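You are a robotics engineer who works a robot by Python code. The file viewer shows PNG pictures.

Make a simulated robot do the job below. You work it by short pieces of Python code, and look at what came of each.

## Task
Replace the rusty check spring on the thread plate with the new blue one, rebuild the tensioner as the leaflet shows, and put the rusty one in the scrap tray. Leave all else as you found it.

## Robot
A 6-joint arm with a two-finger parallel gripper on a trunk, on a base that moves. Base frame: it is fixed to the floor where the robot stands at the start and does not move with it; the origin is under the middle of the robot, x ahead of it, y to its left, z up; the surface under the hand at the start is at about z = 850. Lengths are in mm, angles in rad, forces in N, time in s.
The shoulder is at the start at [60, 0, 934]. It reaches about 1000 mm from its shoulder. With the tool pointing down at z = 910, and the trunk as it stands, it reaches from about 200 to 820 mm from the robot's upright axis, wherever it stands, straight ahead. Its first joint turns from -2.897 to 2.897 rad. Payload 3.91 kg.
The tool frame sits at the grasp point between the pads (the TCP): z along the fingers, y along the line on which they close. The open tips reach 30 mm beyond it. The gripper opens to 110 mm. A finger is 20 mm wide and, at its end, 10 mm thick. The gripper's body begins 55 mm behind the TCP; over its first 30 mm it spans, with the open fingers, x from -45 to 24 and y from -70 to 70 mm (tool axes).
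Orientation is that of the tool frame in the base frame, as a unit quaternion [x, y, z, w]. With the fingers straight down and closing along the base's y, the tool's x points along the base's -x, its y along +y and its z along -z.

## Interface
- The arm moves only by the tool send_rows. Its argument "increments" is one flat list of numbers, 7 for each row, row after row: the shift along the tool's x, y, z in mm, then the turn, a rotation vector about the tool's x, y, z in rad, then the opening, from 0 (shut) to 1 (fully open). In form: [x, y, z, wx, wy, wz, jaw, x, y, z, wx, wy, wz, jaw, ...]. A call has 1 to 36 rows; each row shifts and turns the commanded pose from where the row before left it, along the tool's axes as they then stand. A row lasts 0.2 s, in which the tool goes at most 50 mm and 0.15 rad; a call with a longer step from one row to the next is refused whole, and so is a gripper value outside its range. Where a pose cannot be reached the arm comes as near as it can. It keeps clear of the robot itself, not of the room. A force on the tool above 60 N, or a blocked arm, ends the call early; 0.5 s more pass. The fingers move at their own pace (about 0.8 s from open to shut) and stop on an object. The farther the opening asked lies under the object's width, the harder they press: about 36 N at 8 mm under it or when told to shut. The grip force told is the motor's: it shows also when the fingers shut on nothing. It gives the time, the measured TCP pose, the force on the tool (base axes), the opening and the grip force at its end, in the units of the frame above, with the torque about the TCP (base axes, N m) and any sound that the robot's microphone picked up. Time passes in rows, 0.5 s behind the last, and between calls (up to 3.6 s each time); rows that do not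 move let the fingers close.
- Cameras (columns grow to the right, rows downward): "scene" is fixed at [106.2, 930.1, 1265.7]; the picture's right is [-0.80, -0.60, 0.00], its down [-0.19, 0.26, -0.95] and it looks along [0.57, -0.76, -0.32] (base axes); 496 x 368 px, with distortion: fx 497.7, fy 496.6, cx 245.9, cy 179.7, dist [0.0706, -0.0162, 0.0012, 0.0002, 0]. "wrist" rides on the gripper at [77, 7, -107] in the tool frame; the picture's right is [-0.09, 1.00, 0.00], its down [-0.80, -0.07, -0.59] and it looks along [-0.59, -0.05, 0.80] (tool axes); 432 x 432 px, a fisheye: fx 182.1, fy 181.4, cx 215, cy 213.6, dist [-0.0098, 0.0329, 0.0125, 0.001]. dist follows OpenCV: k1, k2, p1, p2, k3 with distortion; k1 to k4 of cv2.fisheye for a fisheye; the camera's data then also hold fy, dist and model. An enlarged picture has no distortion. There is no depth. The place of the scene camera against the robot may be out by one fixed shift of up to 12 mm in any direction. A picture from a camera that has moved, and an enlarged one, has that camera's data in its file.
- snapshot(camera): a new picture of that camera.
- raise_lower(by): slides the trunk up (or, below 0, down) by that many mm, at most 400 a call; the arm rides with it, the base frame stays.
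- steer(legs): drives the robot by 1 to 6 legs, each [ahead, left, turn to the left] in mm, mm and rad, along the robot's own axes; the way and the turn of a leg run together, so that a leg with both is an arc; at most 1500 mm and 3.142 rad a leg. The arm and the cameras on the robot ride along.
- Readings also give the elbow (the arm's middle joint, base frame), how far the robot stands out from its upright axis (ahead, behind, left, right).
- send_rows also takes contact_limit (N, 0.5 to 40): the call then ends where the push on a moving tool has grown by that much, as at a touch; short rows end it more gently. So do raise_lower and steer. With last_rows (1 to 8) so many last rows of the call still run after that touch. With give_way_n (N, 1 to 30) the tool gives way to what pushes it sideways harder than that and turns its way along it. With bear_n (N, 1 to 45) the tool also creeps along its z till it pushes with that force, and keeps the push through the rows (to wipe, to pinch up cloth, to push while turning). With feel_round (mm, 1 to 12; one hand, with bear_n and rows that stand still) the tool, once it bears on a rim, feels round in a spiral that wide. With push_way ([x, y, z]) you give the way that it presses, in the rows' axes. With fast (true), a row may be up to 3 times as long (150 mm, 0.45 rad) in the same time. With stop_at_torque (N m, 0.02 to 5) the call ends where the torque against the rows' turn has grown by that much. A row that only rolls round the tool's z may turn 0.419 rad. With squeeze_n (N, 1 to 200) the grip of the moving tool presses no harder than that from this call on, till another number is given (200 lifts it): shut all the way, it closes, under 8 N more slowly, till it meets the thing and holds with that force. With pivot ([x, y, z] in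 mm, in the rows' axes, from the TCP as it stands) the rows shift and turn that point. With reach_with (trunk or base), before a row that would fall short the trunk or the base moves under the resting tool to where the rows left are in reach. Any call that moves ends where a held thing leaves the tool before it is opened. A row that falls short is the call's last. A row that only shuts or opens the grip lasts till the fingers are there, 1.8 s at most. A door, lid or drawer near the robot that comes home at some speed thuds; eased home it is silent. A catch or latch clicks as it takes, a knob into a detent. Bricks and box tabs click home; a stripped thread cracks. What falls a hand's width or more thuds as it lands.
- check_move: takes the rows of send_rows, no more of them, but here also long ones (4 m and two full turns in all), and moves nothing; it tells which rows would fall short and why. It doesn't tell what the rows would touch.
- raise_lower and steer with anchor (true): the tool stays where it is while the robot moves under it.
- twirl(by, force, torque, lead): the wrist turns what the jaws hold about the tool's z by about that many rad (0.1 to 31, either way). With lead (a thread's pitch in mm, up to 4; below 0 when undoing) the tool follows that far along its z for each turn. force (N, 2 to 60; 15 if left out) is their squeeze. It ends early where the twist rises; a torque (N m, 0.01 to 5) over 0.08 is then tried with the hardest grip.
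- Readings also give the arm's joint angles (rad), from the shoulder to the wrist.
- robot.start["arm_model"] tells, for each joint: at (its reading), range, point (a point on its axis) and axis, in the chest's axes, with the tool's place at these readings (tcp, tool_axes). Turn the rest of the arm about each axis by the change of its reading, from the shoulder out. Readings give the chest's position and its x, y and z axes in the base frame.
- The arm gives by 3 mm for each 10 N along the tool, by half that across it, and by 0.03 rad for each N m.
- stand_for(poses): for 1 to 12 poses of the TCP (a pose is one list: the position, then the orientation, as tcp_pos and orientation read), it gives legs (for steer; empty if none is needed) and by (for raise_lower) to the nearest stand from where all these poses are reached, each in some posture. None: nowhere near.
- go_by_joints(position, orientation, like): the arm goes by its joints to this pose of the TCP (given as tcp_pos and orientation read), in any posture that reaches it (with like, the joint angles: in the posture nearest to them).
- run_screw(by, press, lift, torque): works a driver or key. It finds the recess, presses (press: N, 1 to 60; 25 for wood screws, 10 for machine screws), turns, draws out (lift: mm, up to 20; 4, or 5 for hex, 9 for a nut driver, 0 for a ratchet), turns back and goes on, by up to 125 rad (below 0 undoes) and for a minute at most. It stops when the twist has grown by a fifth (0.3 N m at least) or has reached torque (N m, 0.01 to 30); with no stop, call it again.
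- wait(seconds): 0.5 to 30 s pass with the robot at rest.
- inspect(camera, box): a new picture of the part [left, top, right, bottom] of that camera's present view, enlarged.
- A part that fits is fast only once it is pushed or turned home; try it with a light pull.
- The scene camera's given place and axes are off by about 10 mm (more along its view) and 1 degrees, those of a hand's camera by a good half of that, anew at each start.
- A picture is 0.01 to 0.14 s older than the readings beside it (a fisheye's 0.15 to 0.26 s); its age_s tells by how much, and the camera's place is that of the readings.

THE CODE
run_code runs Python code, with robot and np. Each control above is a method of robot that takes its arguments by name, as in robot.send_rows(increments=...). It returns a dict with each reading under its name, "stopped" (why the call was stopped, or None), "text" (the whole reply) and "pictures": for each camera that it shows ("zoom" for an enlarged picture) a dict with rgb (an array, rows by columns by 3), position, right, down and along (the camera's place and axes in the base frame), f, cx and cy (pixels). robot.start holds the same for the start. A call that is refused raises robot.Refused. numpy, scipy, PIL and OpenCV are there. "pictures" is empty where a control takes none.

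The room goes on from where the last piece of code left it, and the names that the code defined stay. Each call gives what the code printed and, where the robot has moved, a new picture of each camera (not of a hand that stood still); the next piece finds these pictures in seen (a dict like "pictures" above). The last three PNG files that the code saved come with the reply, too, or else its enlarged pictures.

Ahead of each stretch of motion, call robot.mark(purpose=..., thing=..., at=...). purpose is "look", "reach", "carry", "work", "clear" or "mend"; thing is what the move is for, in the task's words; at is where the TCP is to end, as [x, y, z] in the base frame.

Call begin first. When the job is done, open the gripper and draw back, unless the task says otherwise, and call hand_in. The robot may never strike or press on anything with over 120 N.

Request:
begin()

```text
The code runs in /workdir/runs/start0.
time_s: 0.0
tcp_pos: [429.6, -83.9, 1130.6]
orientation: [0.0, 1.0, 0.0, 0.0]
contact_force: [0.0, 0.8, 0.2]
torque: [0.0, 0.01, 0.02]
grip_width: 110.2
grasp_force: 0.0
joint angles: [0.051, 0.143, 0.0, 1.375, 0.0, 1.623, -0.051]
elbow: [73.7, -0.0, 1367.9]
trunk travel left (down, up): [-349.0, 191.0]
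robot x, y, heading: [2.6, -2.1, 0.003]
stands out: [475.0, 280.0, 280.0, 280.0]
chest position: [0.1, -0.1, 933.0]
chest axes: [[1.0, 0.0, -0.0004], [0.0, 1.0, 0.0001], [0.0004, -0.0001, 1.0]]
at 0 s; pictures: scene, wrist
```

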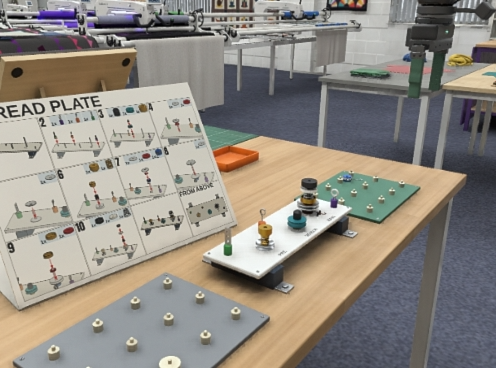

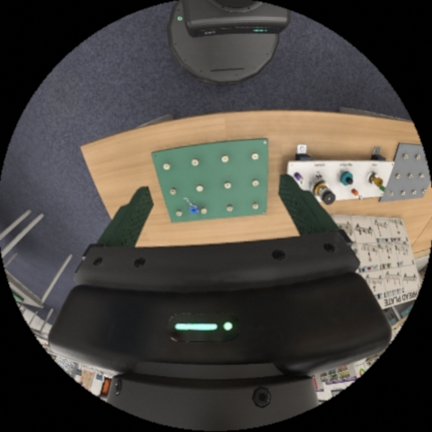

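```python
from PIL import Image
import cv2
print(robot.start.keys())
for k,v in robot.start['pictures'].items():
    print(k,{a:b for a,b in v.items() if a!='rgb'})
print(robot.start['arm_model'])
def insp(cam,box,name=None):
    r=robot.inspect(camera=cam,box=box)
    p=r['pictures']['zoom']
    if name: Image.fromarray(p['rgb']).save(name)
    return p
p=insp('scene',[0,80,250,320],'a.png'); print({a:b for a,b in p.items() if a!='rgb'},p['rgb'].shape)
p=insp('scene',[190,160,370,300],'b.png')
p=insp('wrist',[270,120,410,240],'c.png')
```

```text
dict_keys(['stopped', 'text', 'time_s', 'tcp_pos', 'orientation', 'contact_force', 'torque', 'grip_width', 'grasp_force', 'joint angles', 'elbow', 'trunk travel left (down, up)', 'robot x, y, heading', 'stands out', 'chest position', 'chest axes', 'pictures', 'arm_model'])
scene {'position': array([ 106.2,  930.1, 1265.7]), 'right': array([-0.8021, -0.5972,  0.    ]), 'down': array([-0.1919,  0.2578, -0.947 ]), 'along': array([ 0.5655, -0.7596, -0.3213]), 'f': 497.7, 'cx': 245.9, 'cy': 179.7, 'fy': 496.6, 'dist': array([ 0.0706, -0.0162,  0.0012,  0.0002,  0.    ]), 'model': 'radial', 'age_s': 0.078}
wrist {'position': array([ 354. ,  -77.3, 1237.2]), 'right': array([8.720e-02, 9.962e-01, 3.000e-04]), 'down': array([ 0.8011, -0.0703,  0.5944]), 'along': array([ 0.5922, -0.0516, -0.8042]), 'f': 182.1, 'cx': 215.0, 'cy': 213.6, 'fy': 181.4, 'dist': array([-0.0098,  0.0329,  0.0125,  0.001 ]), 'model': 'fisheye', 'age_s': 0.229}
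{'at': [0.05027, 0.14259, 0.0, 1.37602, -0.00017, 1.62298, -0.05027], 'range': [[-2.86234, 2.86234], [-1.46608, 2.05949], [0.0, 0.0], [0.03491, 2.6529], [-2.86234, 2.86234], [-2.00713, 2.00713], [-3.00197, 3.00197]], 'point': [[59.7, 0.1, -179.9], [59.6, 0.1, 0.1], [77.9, -0.8, 127.8], [71.1, -0.4, 432.9], [188.6, -6.3, 389.0], [429.5, -83.6, 401.9], [429.5, -83.6, 331.9]], 'axis': [[0.0004, -0.0001, -1.0], [0.0502, 0.9987, -0.0001], [0.0, 0.0, 0.0], [0.0502, 0.9987, -0.0001], [0.9974, -0.0502, 0.0526], [0.0503, 0.9987, -0.0002], [0.0004, -0.0002, -1.0]], 'slides': [False, False, False, False, False, False, False], 'tcp': [429.6, -83.7, 196.9], 'tool_axes': [[-1.0, 0.0, -0.0004], [0.0, 1.0, -0.0002], [0.0004, -0.0002, -1.0]]}
{'position': array([ 106.2,  930.1, 1265.7]), 'right': array([-0.8021, -0.5972,  0.    ]), 'down': array([-0.1919,  0.2578, -0.947 ]), 'along': array([ 0.5655, -0.7596, -0.3213]), 'f': 766.8, 'cx': 390.3, 'cy': 153.5, 'age_s': 0.078} (369, 496, 3)
at 0 s; pictures: a.png, b.png, c.png
```

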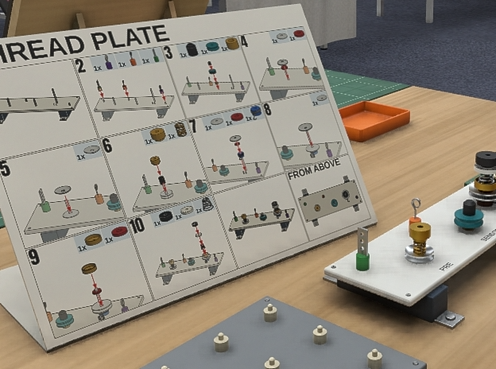

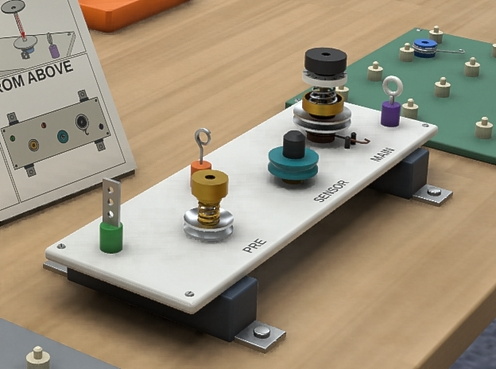

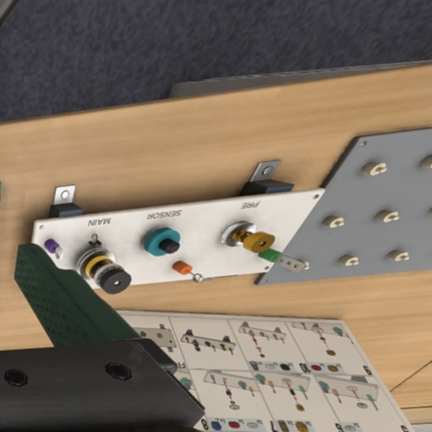

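```python
def big(p,name,s=2):
    im=Image.fromarray(p['rgb']); im=im.resize((im.width*s,im.height*s),Image.LANCZOS); im.save(name)
p=insp('scene',[105,140,175,210]);big(p,'a.png')
p=insp('scene',[155,130,225,200]);big(p,'b.png')
p=insp('scene',[5,220,95,300]);big(p,'c.png')
```

```text
at 0 s; pictures: a.png, b.png, c.png
```

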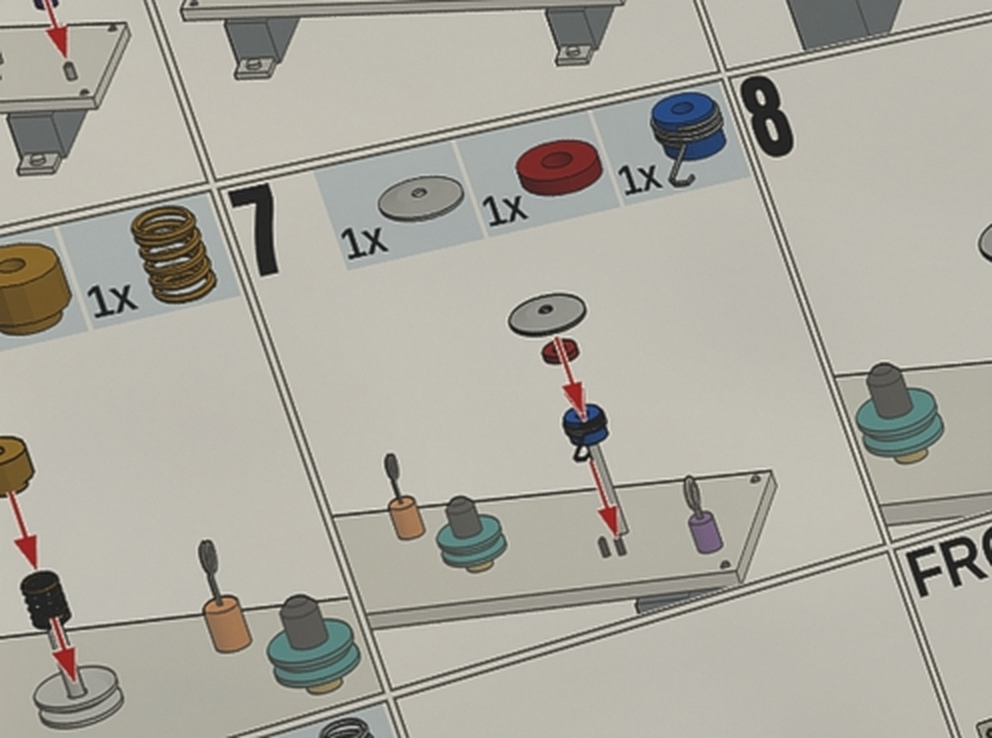

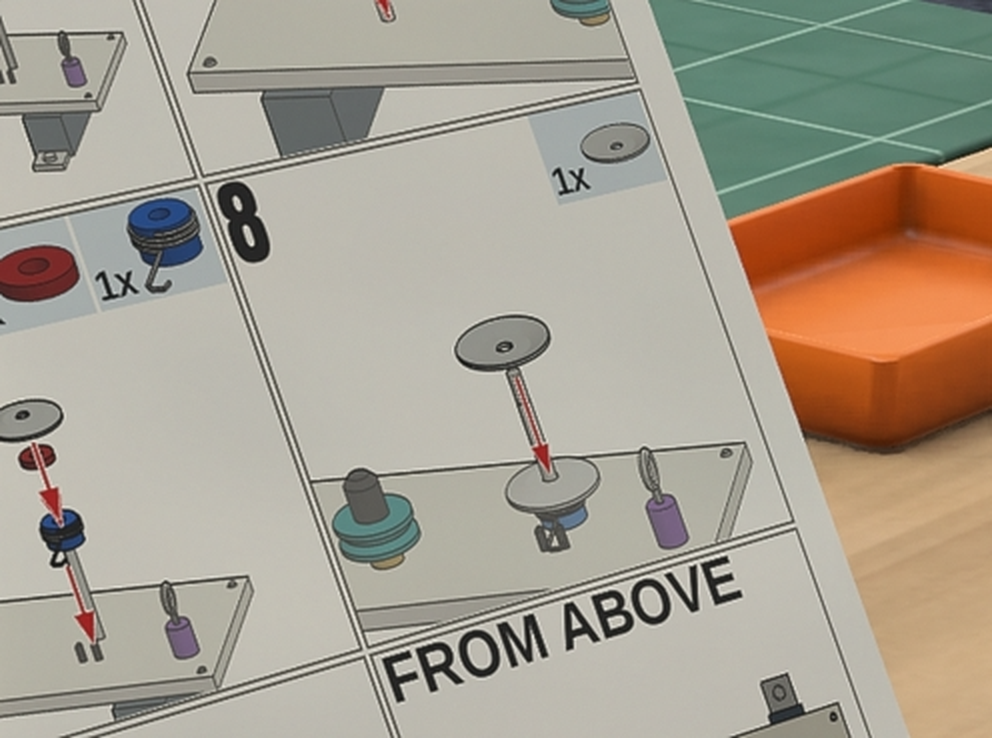

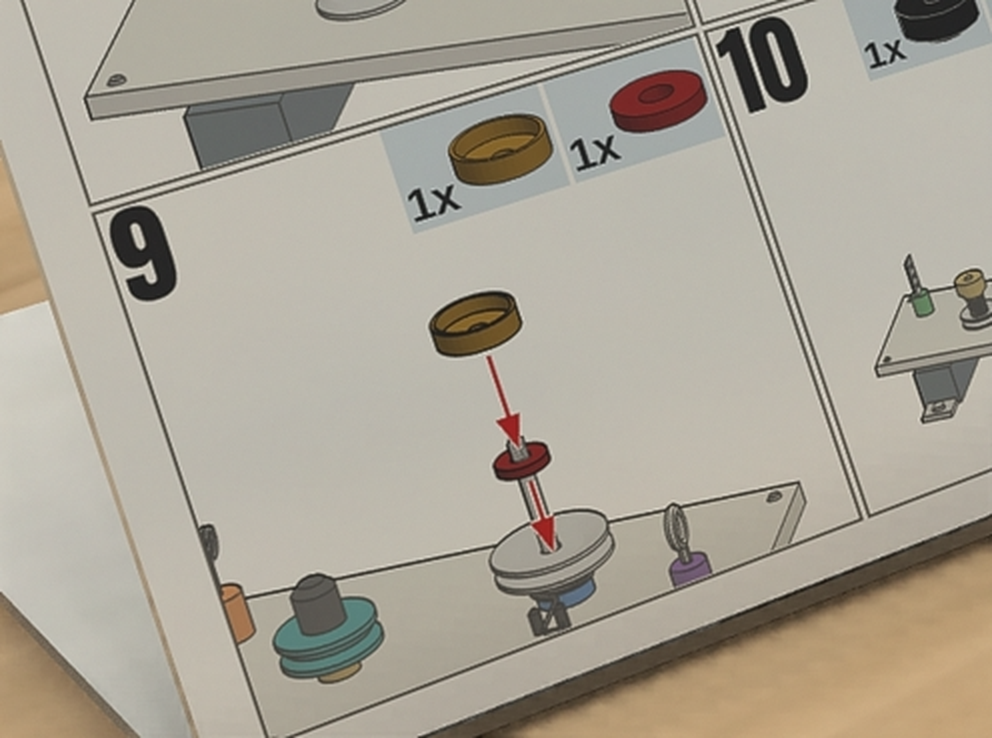

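```python
p=insp('scene',[70,200,150,280]);big(p,'a.png')
p=insp('scene',[275,170,345,225]);big(p,'b.png')
p=insp('scene',[135,180,235,255]);big(p,'c.png')
```

```text
at 0 s; pictures: a.png, b.png, c.png
```

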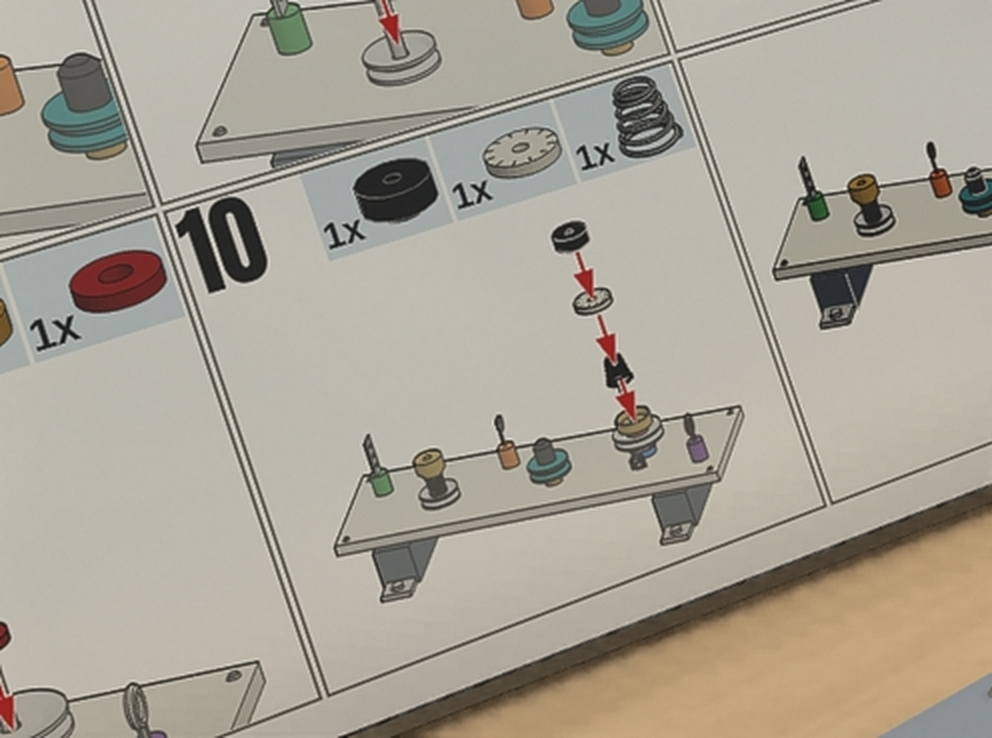

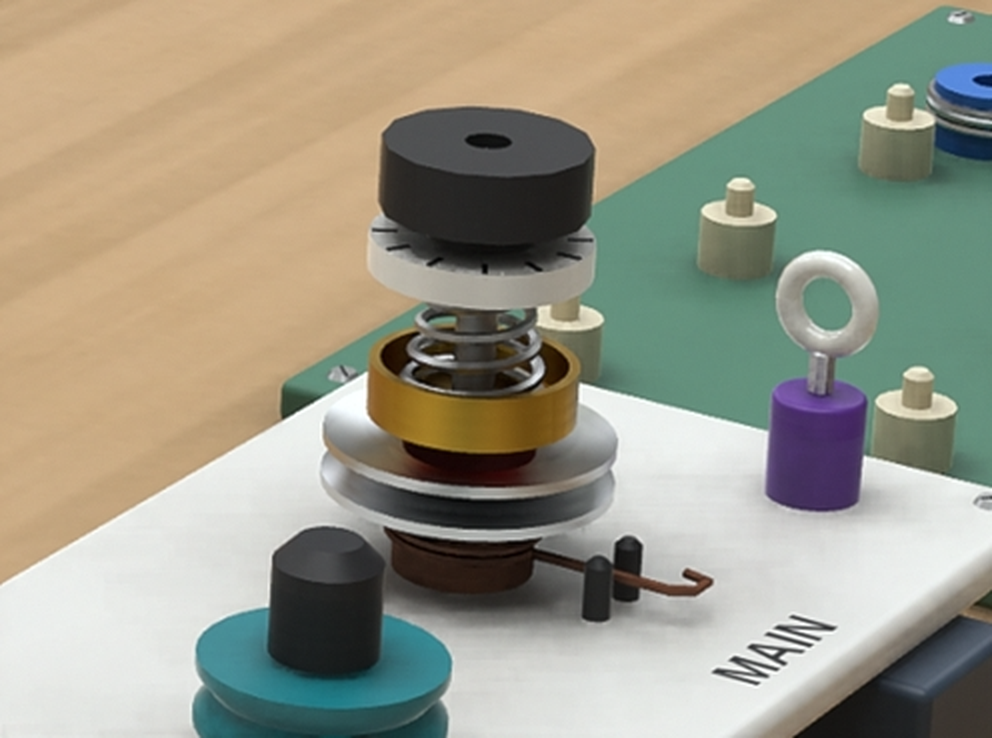

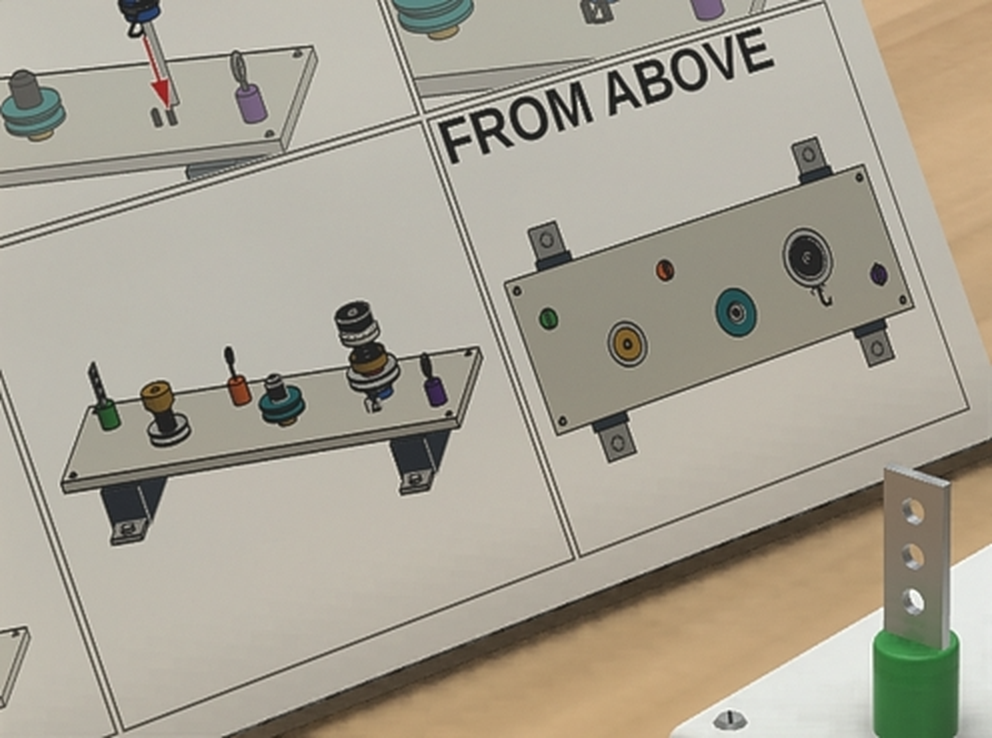

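```python
p=insp('scene',[310,160,430,230]);big(p,'a.png')
p=insp('scene',[10,265,275,368]);big(p,'b.png')
p=insp('wrist',[140,120,280,240]);big(p,'c.png')
```

```text
at 0 s; pictures: a.png, b.png, c.png
```

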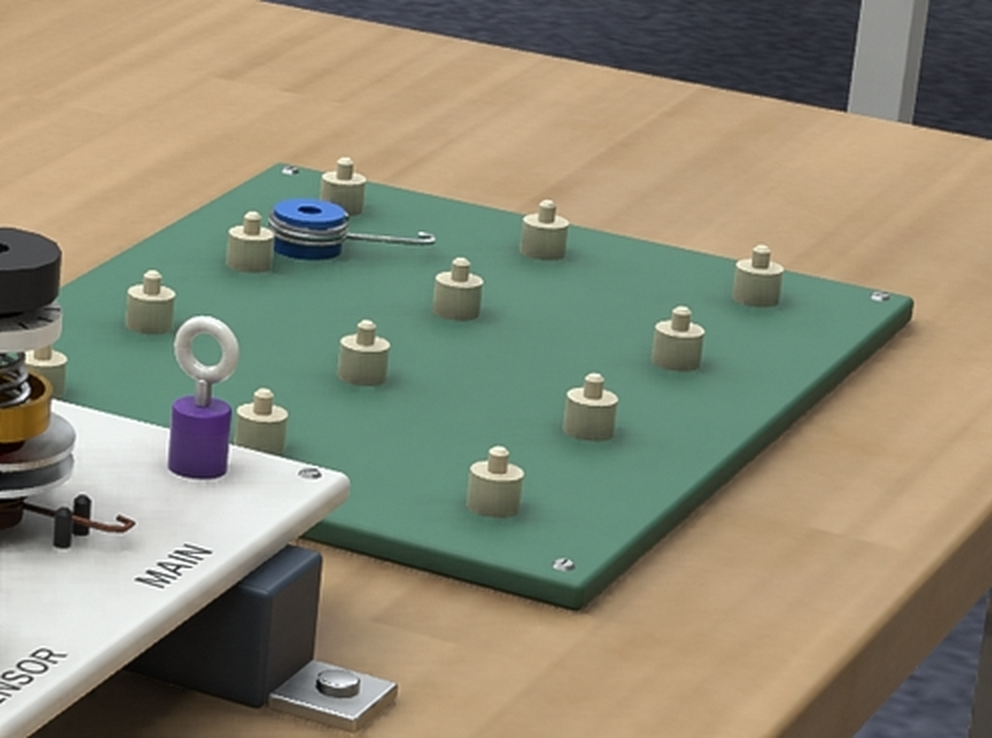

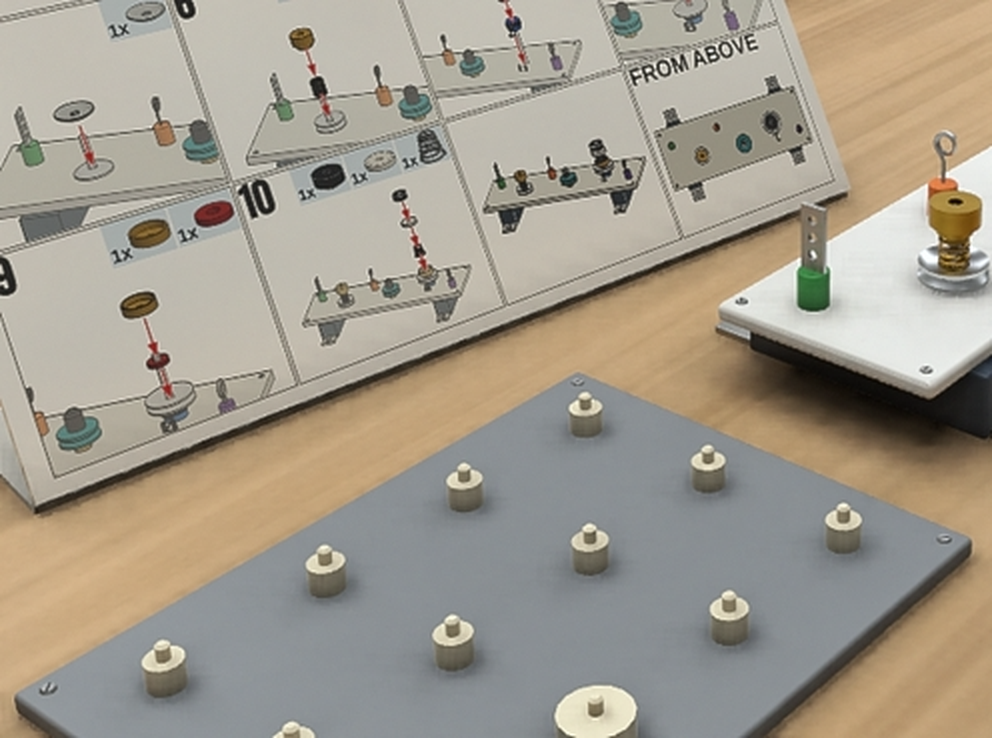

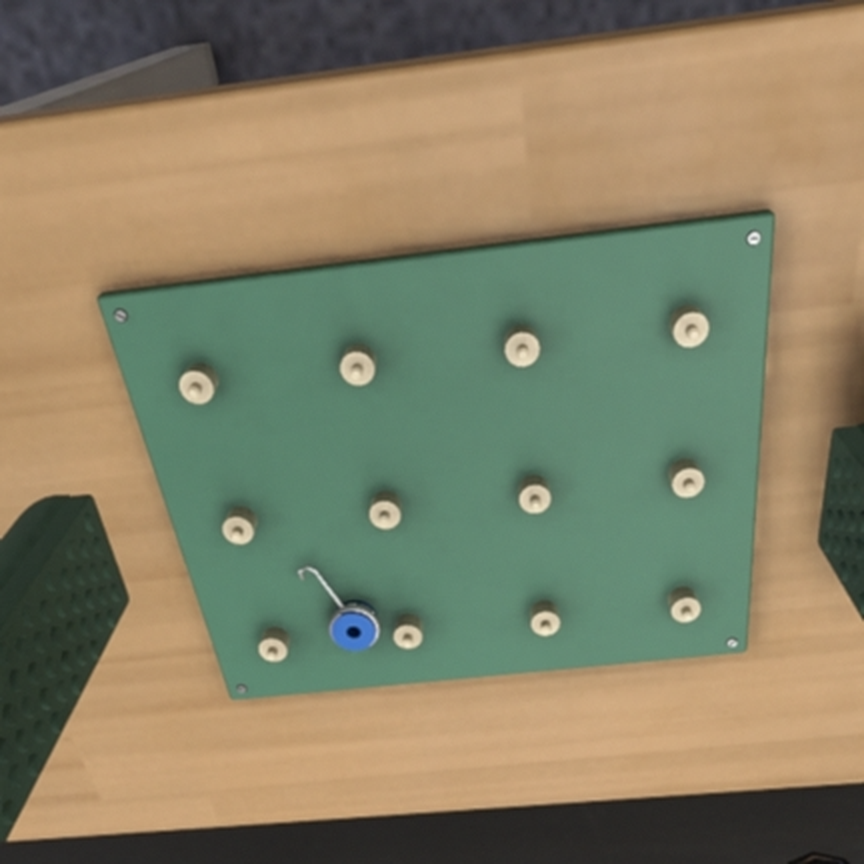

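```python
p=insp('scene',[325,160,385,205]);big(p,'a.png')
p=insp('scene',[190,120,290,190]);big(p,'b.png')
p=insp('scene',[0,90,200,200]);big(p,'c.png')
```

```text
at 0 s; pictures: a.png, b.png, c.png
```

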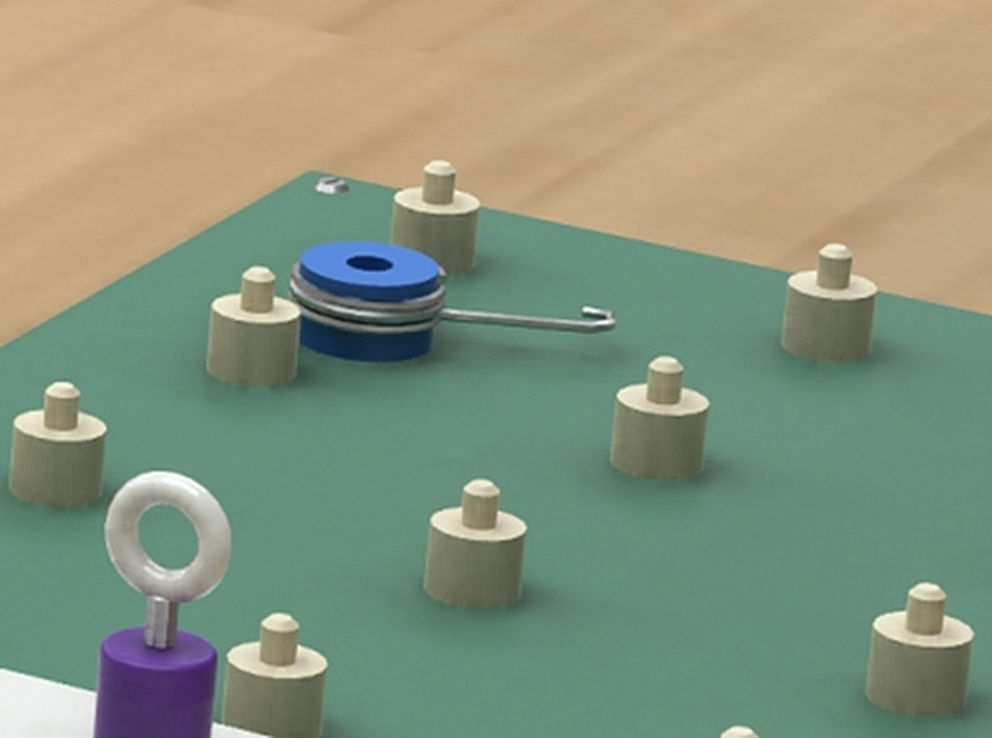

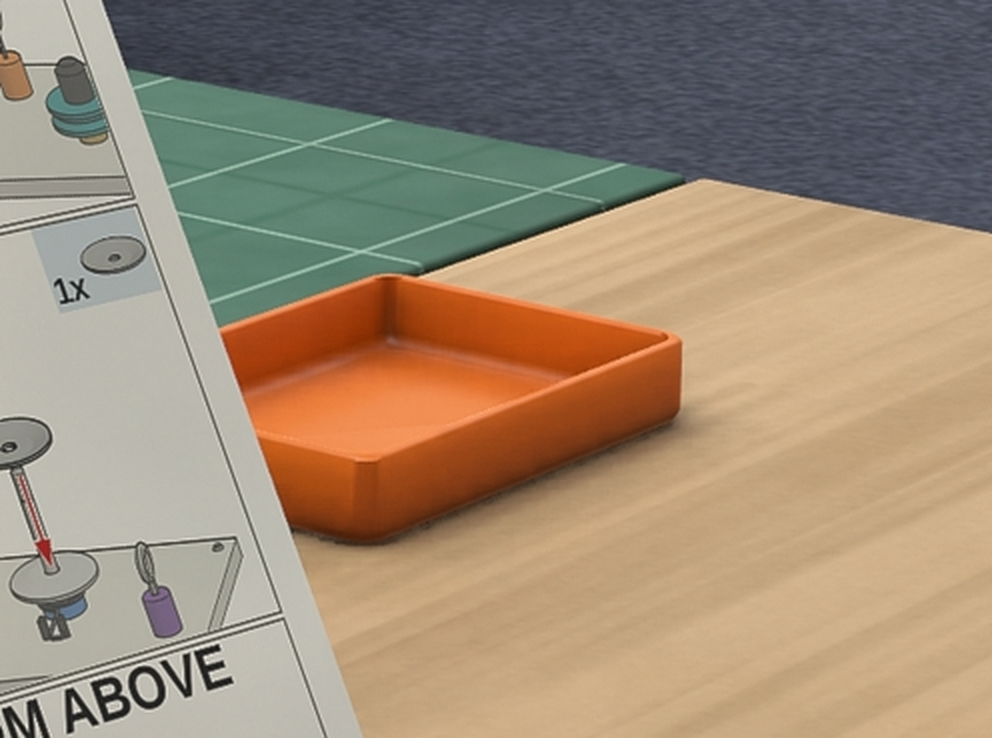

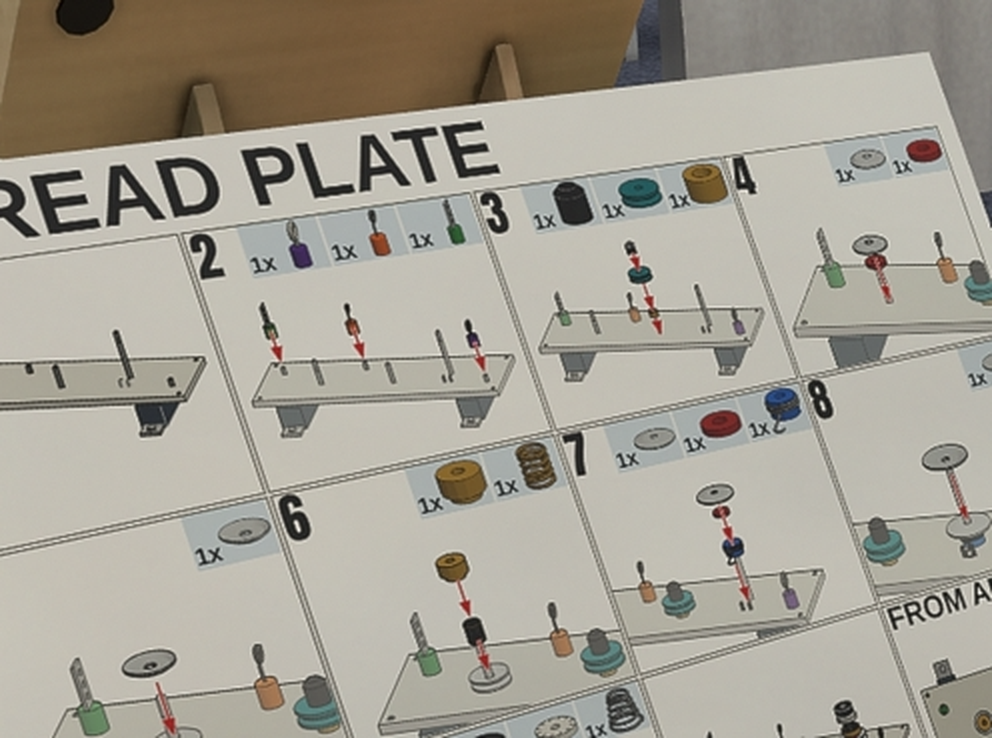

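```python
from scipy.spatial.transform import Rotation as Rot
import pickle
def ray(p,u,v):
    d=p['along']+p['right']*(u-p['cx'])/p['f']+p['down']*(v-p['cy'])/p.get('fy',p['f'])
    return np.array(p['position'],float),d/np.linalg.norm(d)
def rayfull(p,u,v):
    K=np.array([[p['f'],0,p['cx']],[0,p['fy'],p['cy']],[0,0,1.]])
    pts=np.array([[[u,v]]],float)
    if p['model']=='fisheye': x=cv2.fisheye.undistortPoints(pts,K,np.array(p['dist'],float))[0,0]
    else: x=cv2.undistortPoints(pts,K,np.array(p['dist'],float))[0,0]
    d=p['along']+p['right']*x[0]+p['down']*x[1]
    return np.array(p['position'],float),d/np.linalg.norm(d)
def onz(r,z):
    o,d=r; return o+d*(z-o[2])/d[2]
def tri(rs):
    A=np.zeros((3,3));b=np.zeros(3)
    for o,d in rs:
        M=np.eye(3)-np.outer(d,d);A+=M;b+=M@o
    x=np.linalg.solve(A,b)
    return x,[np.linalg.norm(np.cross(x-o,d)) for o,d in rs]
np.set_printoptions(precision=2,suppress=True,linewidth=160)
S=robot.start['pictures']['scene'];W=robot.start['pictures']['wrist']
ps=insp('scene',[310,160,430,230]); pw=insp('wrist',[140,120,280,240])
for q in (ps,pw): print({a:b for a,b in q.items() if a!='rgb'},q['rgb'].shape)
pairs={'p00':((498,450),(692,331)),'p01':((594,377),(522,351)),'p02':((681,310),(356,371)),'p03':((762,248),(194,389)),
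'p10':((263,392),(689,484)),'p11':((366,323),(535,500)),'p12':((461,261),(384,517)),'p13':((547,203),(236,532)),
'p21':((152,274),(545,625)),'p22':((252,215),(407,638)),'p23':((345,161),(272,652)),'blue':((310,210),(353,632))}
for k,(a,b) in pairs.items():
    print(k,tri([ray(ps,a[0]/2,a[1]/2),ray(pw,b[0]/2,b[1]/2)]))
ps2=insp('scene',[275,170,345,225]); pw2=insp('wrist',[270,120,410,240])
print('nut',tri([ray(ps2,488/2,140/2),ray(pw2,117,283)]))
pt=insp('scene',[190,120,290,190])
for uv in [(370,543),(680,420)]: print('tray',onz(ray(pt,uv[0]/2,uv[1]/2),850))
for uv in [(370,460),(680,338),(388,275)]: print('tray top',onz(ray(pt,uv[0]/2,uv[1]/2),872))
for uv in [(20,309),(237,224)]: print('leaflet',onz(rayfull(S,*uv),850))
```

```text
{'position': array([ 106.2,  930.1, 1265.7]), 'right': array([-0.8, -0.6,  0. ]), 'down': array([-0.19,  0.26, -0.95]), 'along': array([ 0.57, -0.76, -0.32]), 'f': 2085.0, 'cx': -268.2, 'cy': 120.3, 'age_s': 0.078} (369, 496, 3)
{'position': array([ 354. ,  -77.3, 1237.2]), 'right': array([0.09, 1.  , 0.  ]), 'down': array([ 0.8 , -0.07,  0.59]), 'along': array([ 0.59, -0.05, -0.8 ]), 'f': 483.2, 'cx': 233.0, 'cy': 324.3, 'age_s': 0.229} (432, 432, 3)
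p00 (array([478.78,  -4.29, 880.49]), [np.float64(0.1092641999045911), np.float64(0.10926419990473404)])
p01 (array([480.04, -67.38, 880.96]), [np.float64(0.44451236753163126), np.float64(0.4445123675316459)])
p02 (array([ 481.47, -130.3 ,  881.46]), [np.float64(0.9819992600651127), np.float64(0.9819992600650087)])
p03 (array([ 482.35, -192.78,  882.23]), [np.float64(1.3891412476079088), np.float64(1.3891412476077756)])
p10 (array([541.81,  -2.34, 881.79]), [np.float64(0.9075333065694535), np.float64(0.9075333065694435)])
p11 (array([542.79, -65.17, 882.57]), [np.float64(0.5459563273125646), np.float64(0.5459563273125265)])
p12 (array([ 544.02, -127.96,  883.12]), [np.float64(0.2413817737541781), np.float64(0.24138177375410058)])
p13 (array([ 545.08, -190.4 ,  883.72]), [np.float64(0.45884628811668565), np.float64(0.4588462881164986)])
p21 (array([605.95, -63.42, 883.44]), [np.float64(1.1864075724034373), np.float64(1.1864075724033425)])
p22 (array([ 606.78, -125.82,  884.16]), [np.float64(0.8705607312380887), np.float64(0.8705607312381357)])
p23 (array([ 607.65, -187.84,  885.08]), [np.float64(0.11775699768695569), np.float64(0.11775699768696372)])
blue (array([ 601.45, -150.28,  881.29]), [np.float64(0.7222619048660202), np.float64(0.7222619048657352)])
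nut (array([542.17, 142.27, 960.79]), [np.float64(0.993135872701402), np.float64(0.9931358727013208)])
tray [914.36 -71.07 850.  ]
tray [ 914.78 -218.42  850.  ]
tray top [917.69 -75.65 872.  ]
tray top [ 921.52 -227.64  872.  ]
tray top [1036.55 -233.02  872.  ]
leaflet [751.39 614.63 850.  ]
leaflet [682.8  186.26 850.  ]
at 0 s; pictures: 019_zoom.png, 020_zoom.png, 021_zoom.png
```

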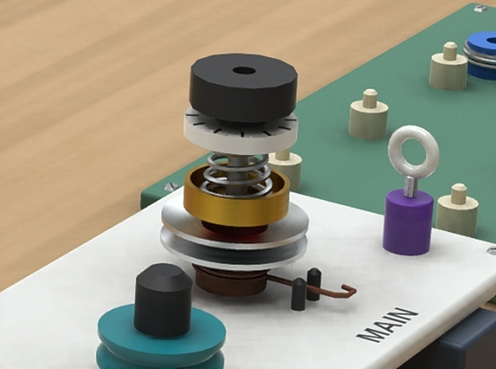

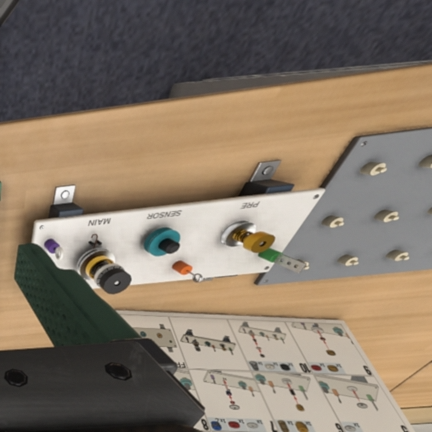

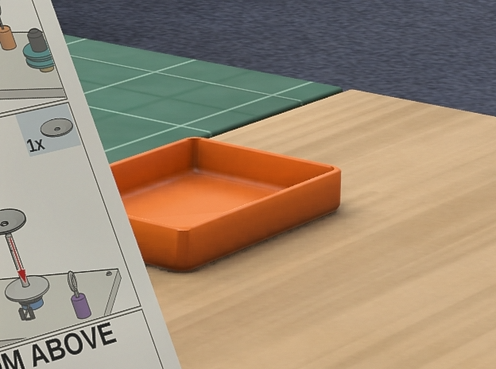

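```python
g1=insp('scene',[370,0,496,110]);big(g1,'a.png')
g2=insp('scene',[390,45,470,105]);big(g2,'b.png')
r=robot.snapshot(camera='wrist');big(r['pictures']['wrist'],'c.png')
print(r['text'])
for uv in [(80,147),(150,123),(215,111),(300,109),(400,119)]: print(onz(rayfull(W,*uv),855))
```

```text
taken
[ 399.7  -418.81  855.  ]
[ 386.8  -217.14  855.  ]
[381.21 -79.57 855.  ]
[377.98  99.83 855.  ]
[368.64 409.83 855.  ]
at 0 s; pictures: a.png, b.png, c.png
```

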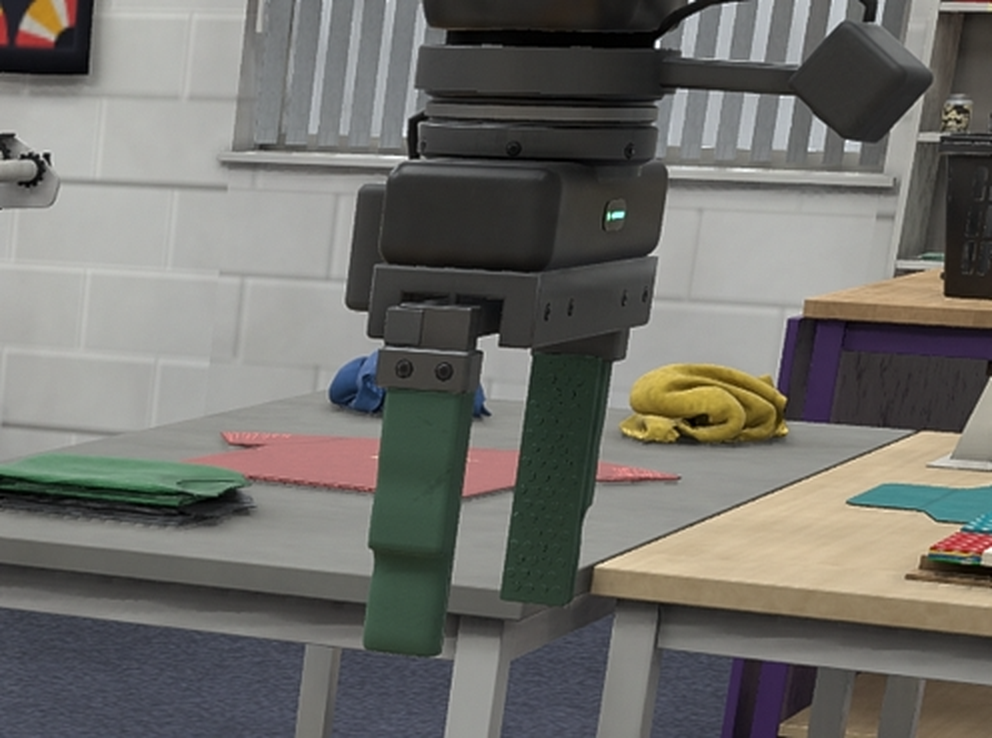

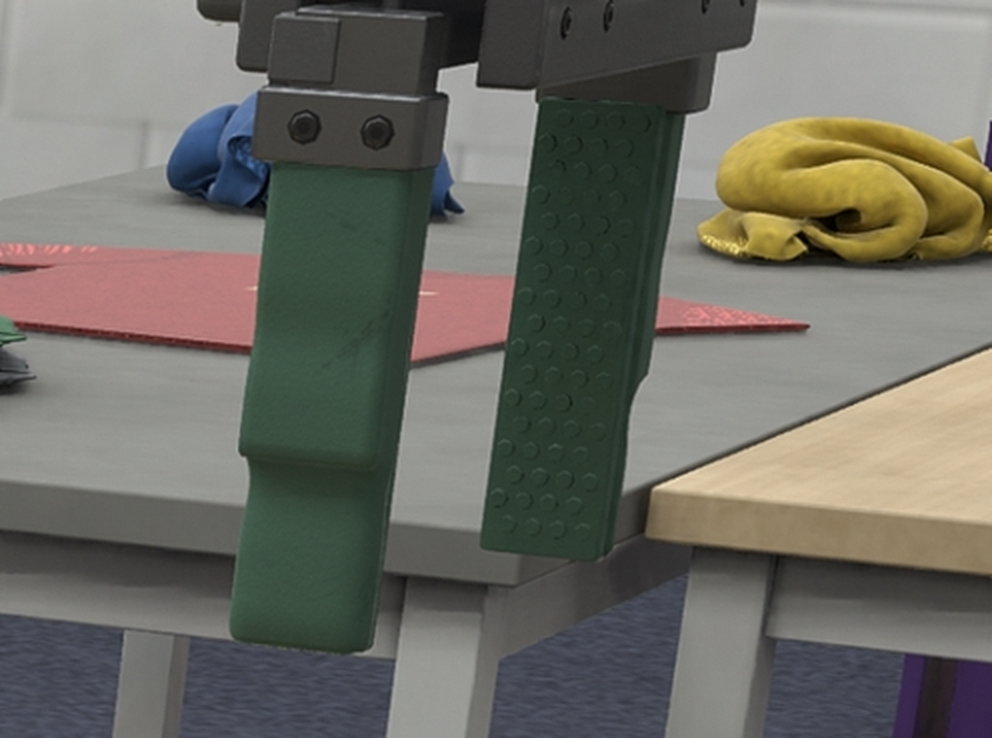

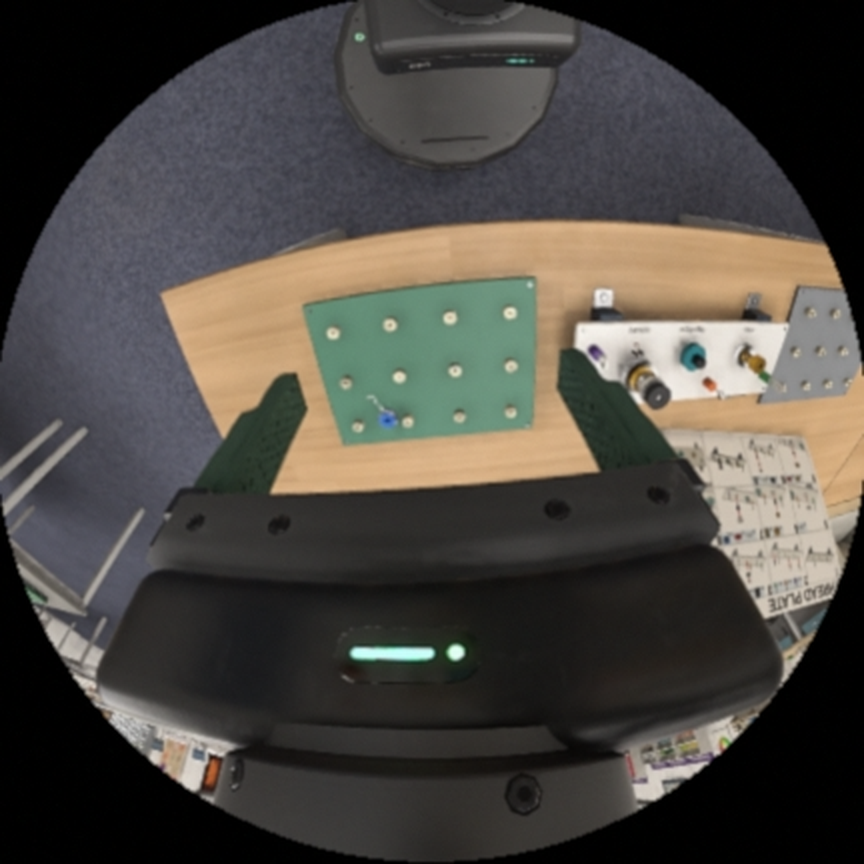

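```python
p=insp('scene',[175,155,205,185]);big(p,'a.png')
p=insp('scene',[40,255,70,290]);big(p,'b.png')
p=insp('scene',[88,203,133,238]);big(p,'c.png')
```

```text
at 0 s; pictures: a.png, b.png, c.png
```

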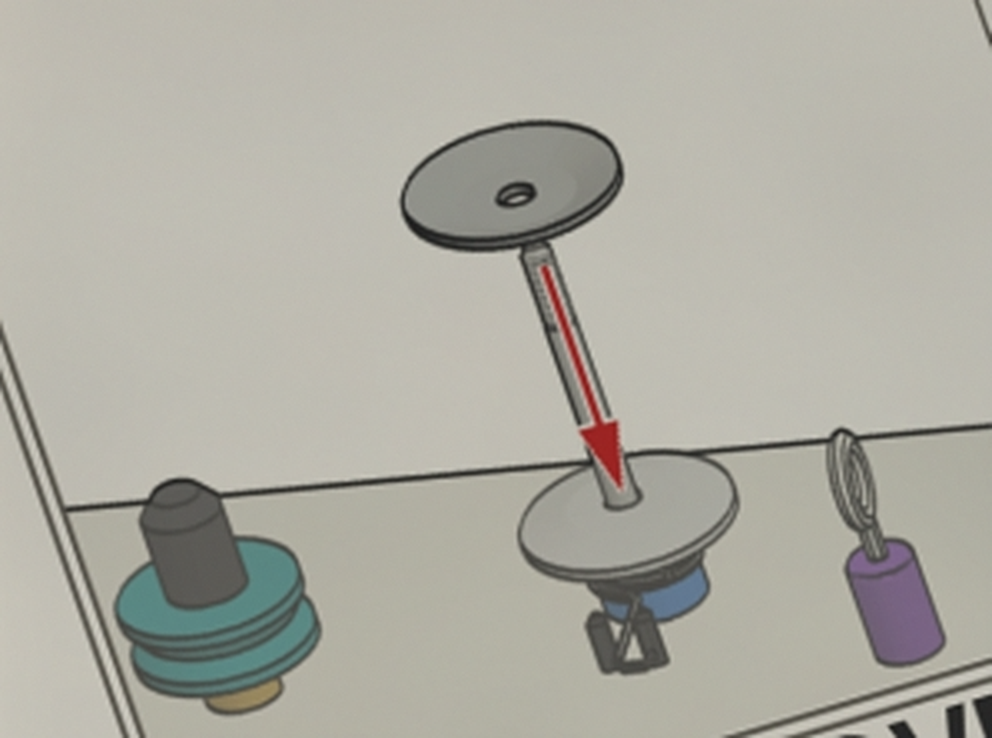

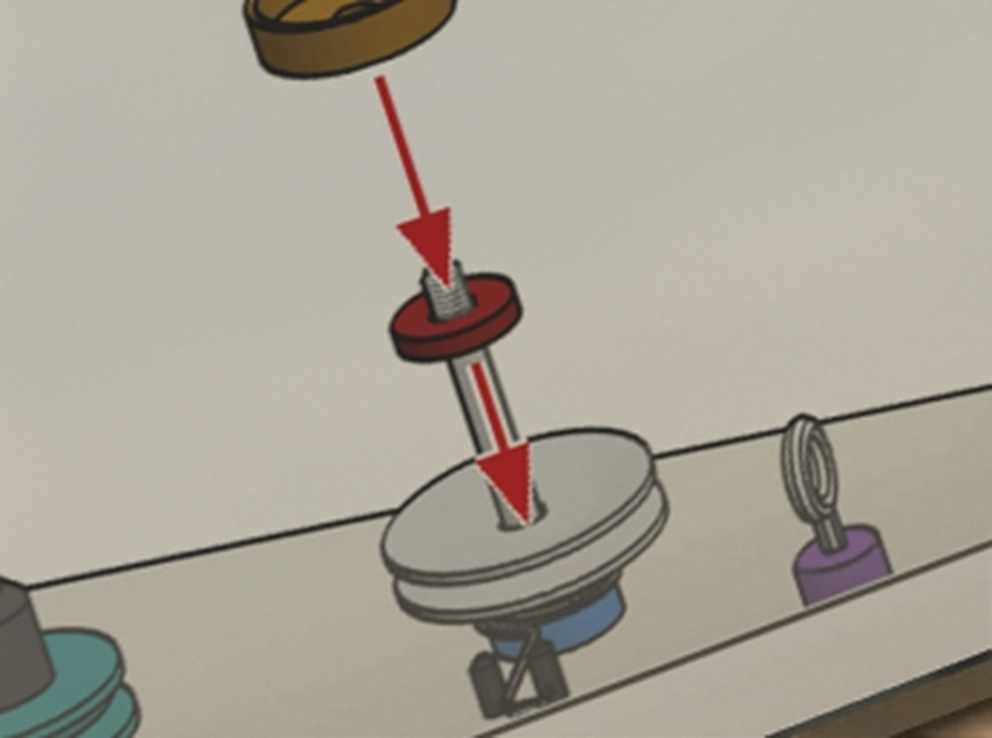

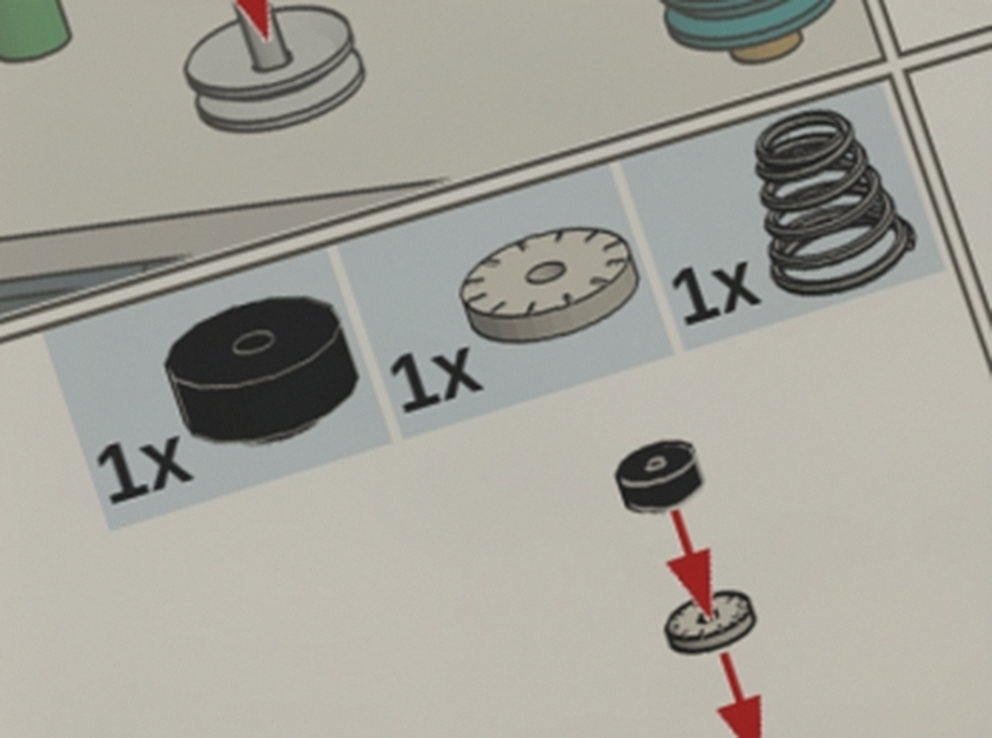

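```python
ref_stack=[insp('scene',[280,172,340,217]) for i in range(2)]
big(ref_stack[0],'a.png')
print({a:b for a,b in ref_stack[0].items() if a!='rgb'})
fl0=insp('wrist',[110,170,180,240]);big(fl0,'b.png')
fr0=insp('wrist',[255,160,325,230]);big(fr0,'c.png')
w0_views=[insp('wrist',b) for b in ([150,145,215,225],[210,140,275,220],[280,145,350,215],[330,145,400,215])]
s_views=[insp('scene',b) for b in ([315,165,385,217],[355,172,425,224],[280,172,350,224],[240,190,320,260],[195,215,300,300])]
g2=insp('scene',[390,45,470,105])
print([ (v['f'],v['rgb'].shape) for v in w0_views+s_views])
print(robot.start['tcp_pos'],robot.start['orientation'],type(robot.start['tcp_pos']))
```

```text
{'position': array([ 106.2,  930.1, 1265.7]), 'right': array([-0.8, -0.6,  0. ]), 'down': array([-0.19,  0.26, -0.95]), 'along': array([ 0.57, -0.76, -0.32]), 'f': 4073.0, 'cx': -275.8, 'cy': 63.0, 'age_s': 0.078}
[(896.5, (432, 432, 3)), (892.8, (432, 432, 3)), (738.4, (432, 432, 3)), (502.8, (432, 432, 3)), (3532.0, (369, 496, 3)), (3537.6, (369, 496, 3)), (3526.5, (369, 496, 3)), (2622.4, (369, 496, 3)), (2169.4, (369, 496, 3))]
[429.6, -83.9, 1130.6] [0.0, 1.0, 0.0, 0.0] <class 'list'>
at 0 s; pictures: a.png, b.png, c.png
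```

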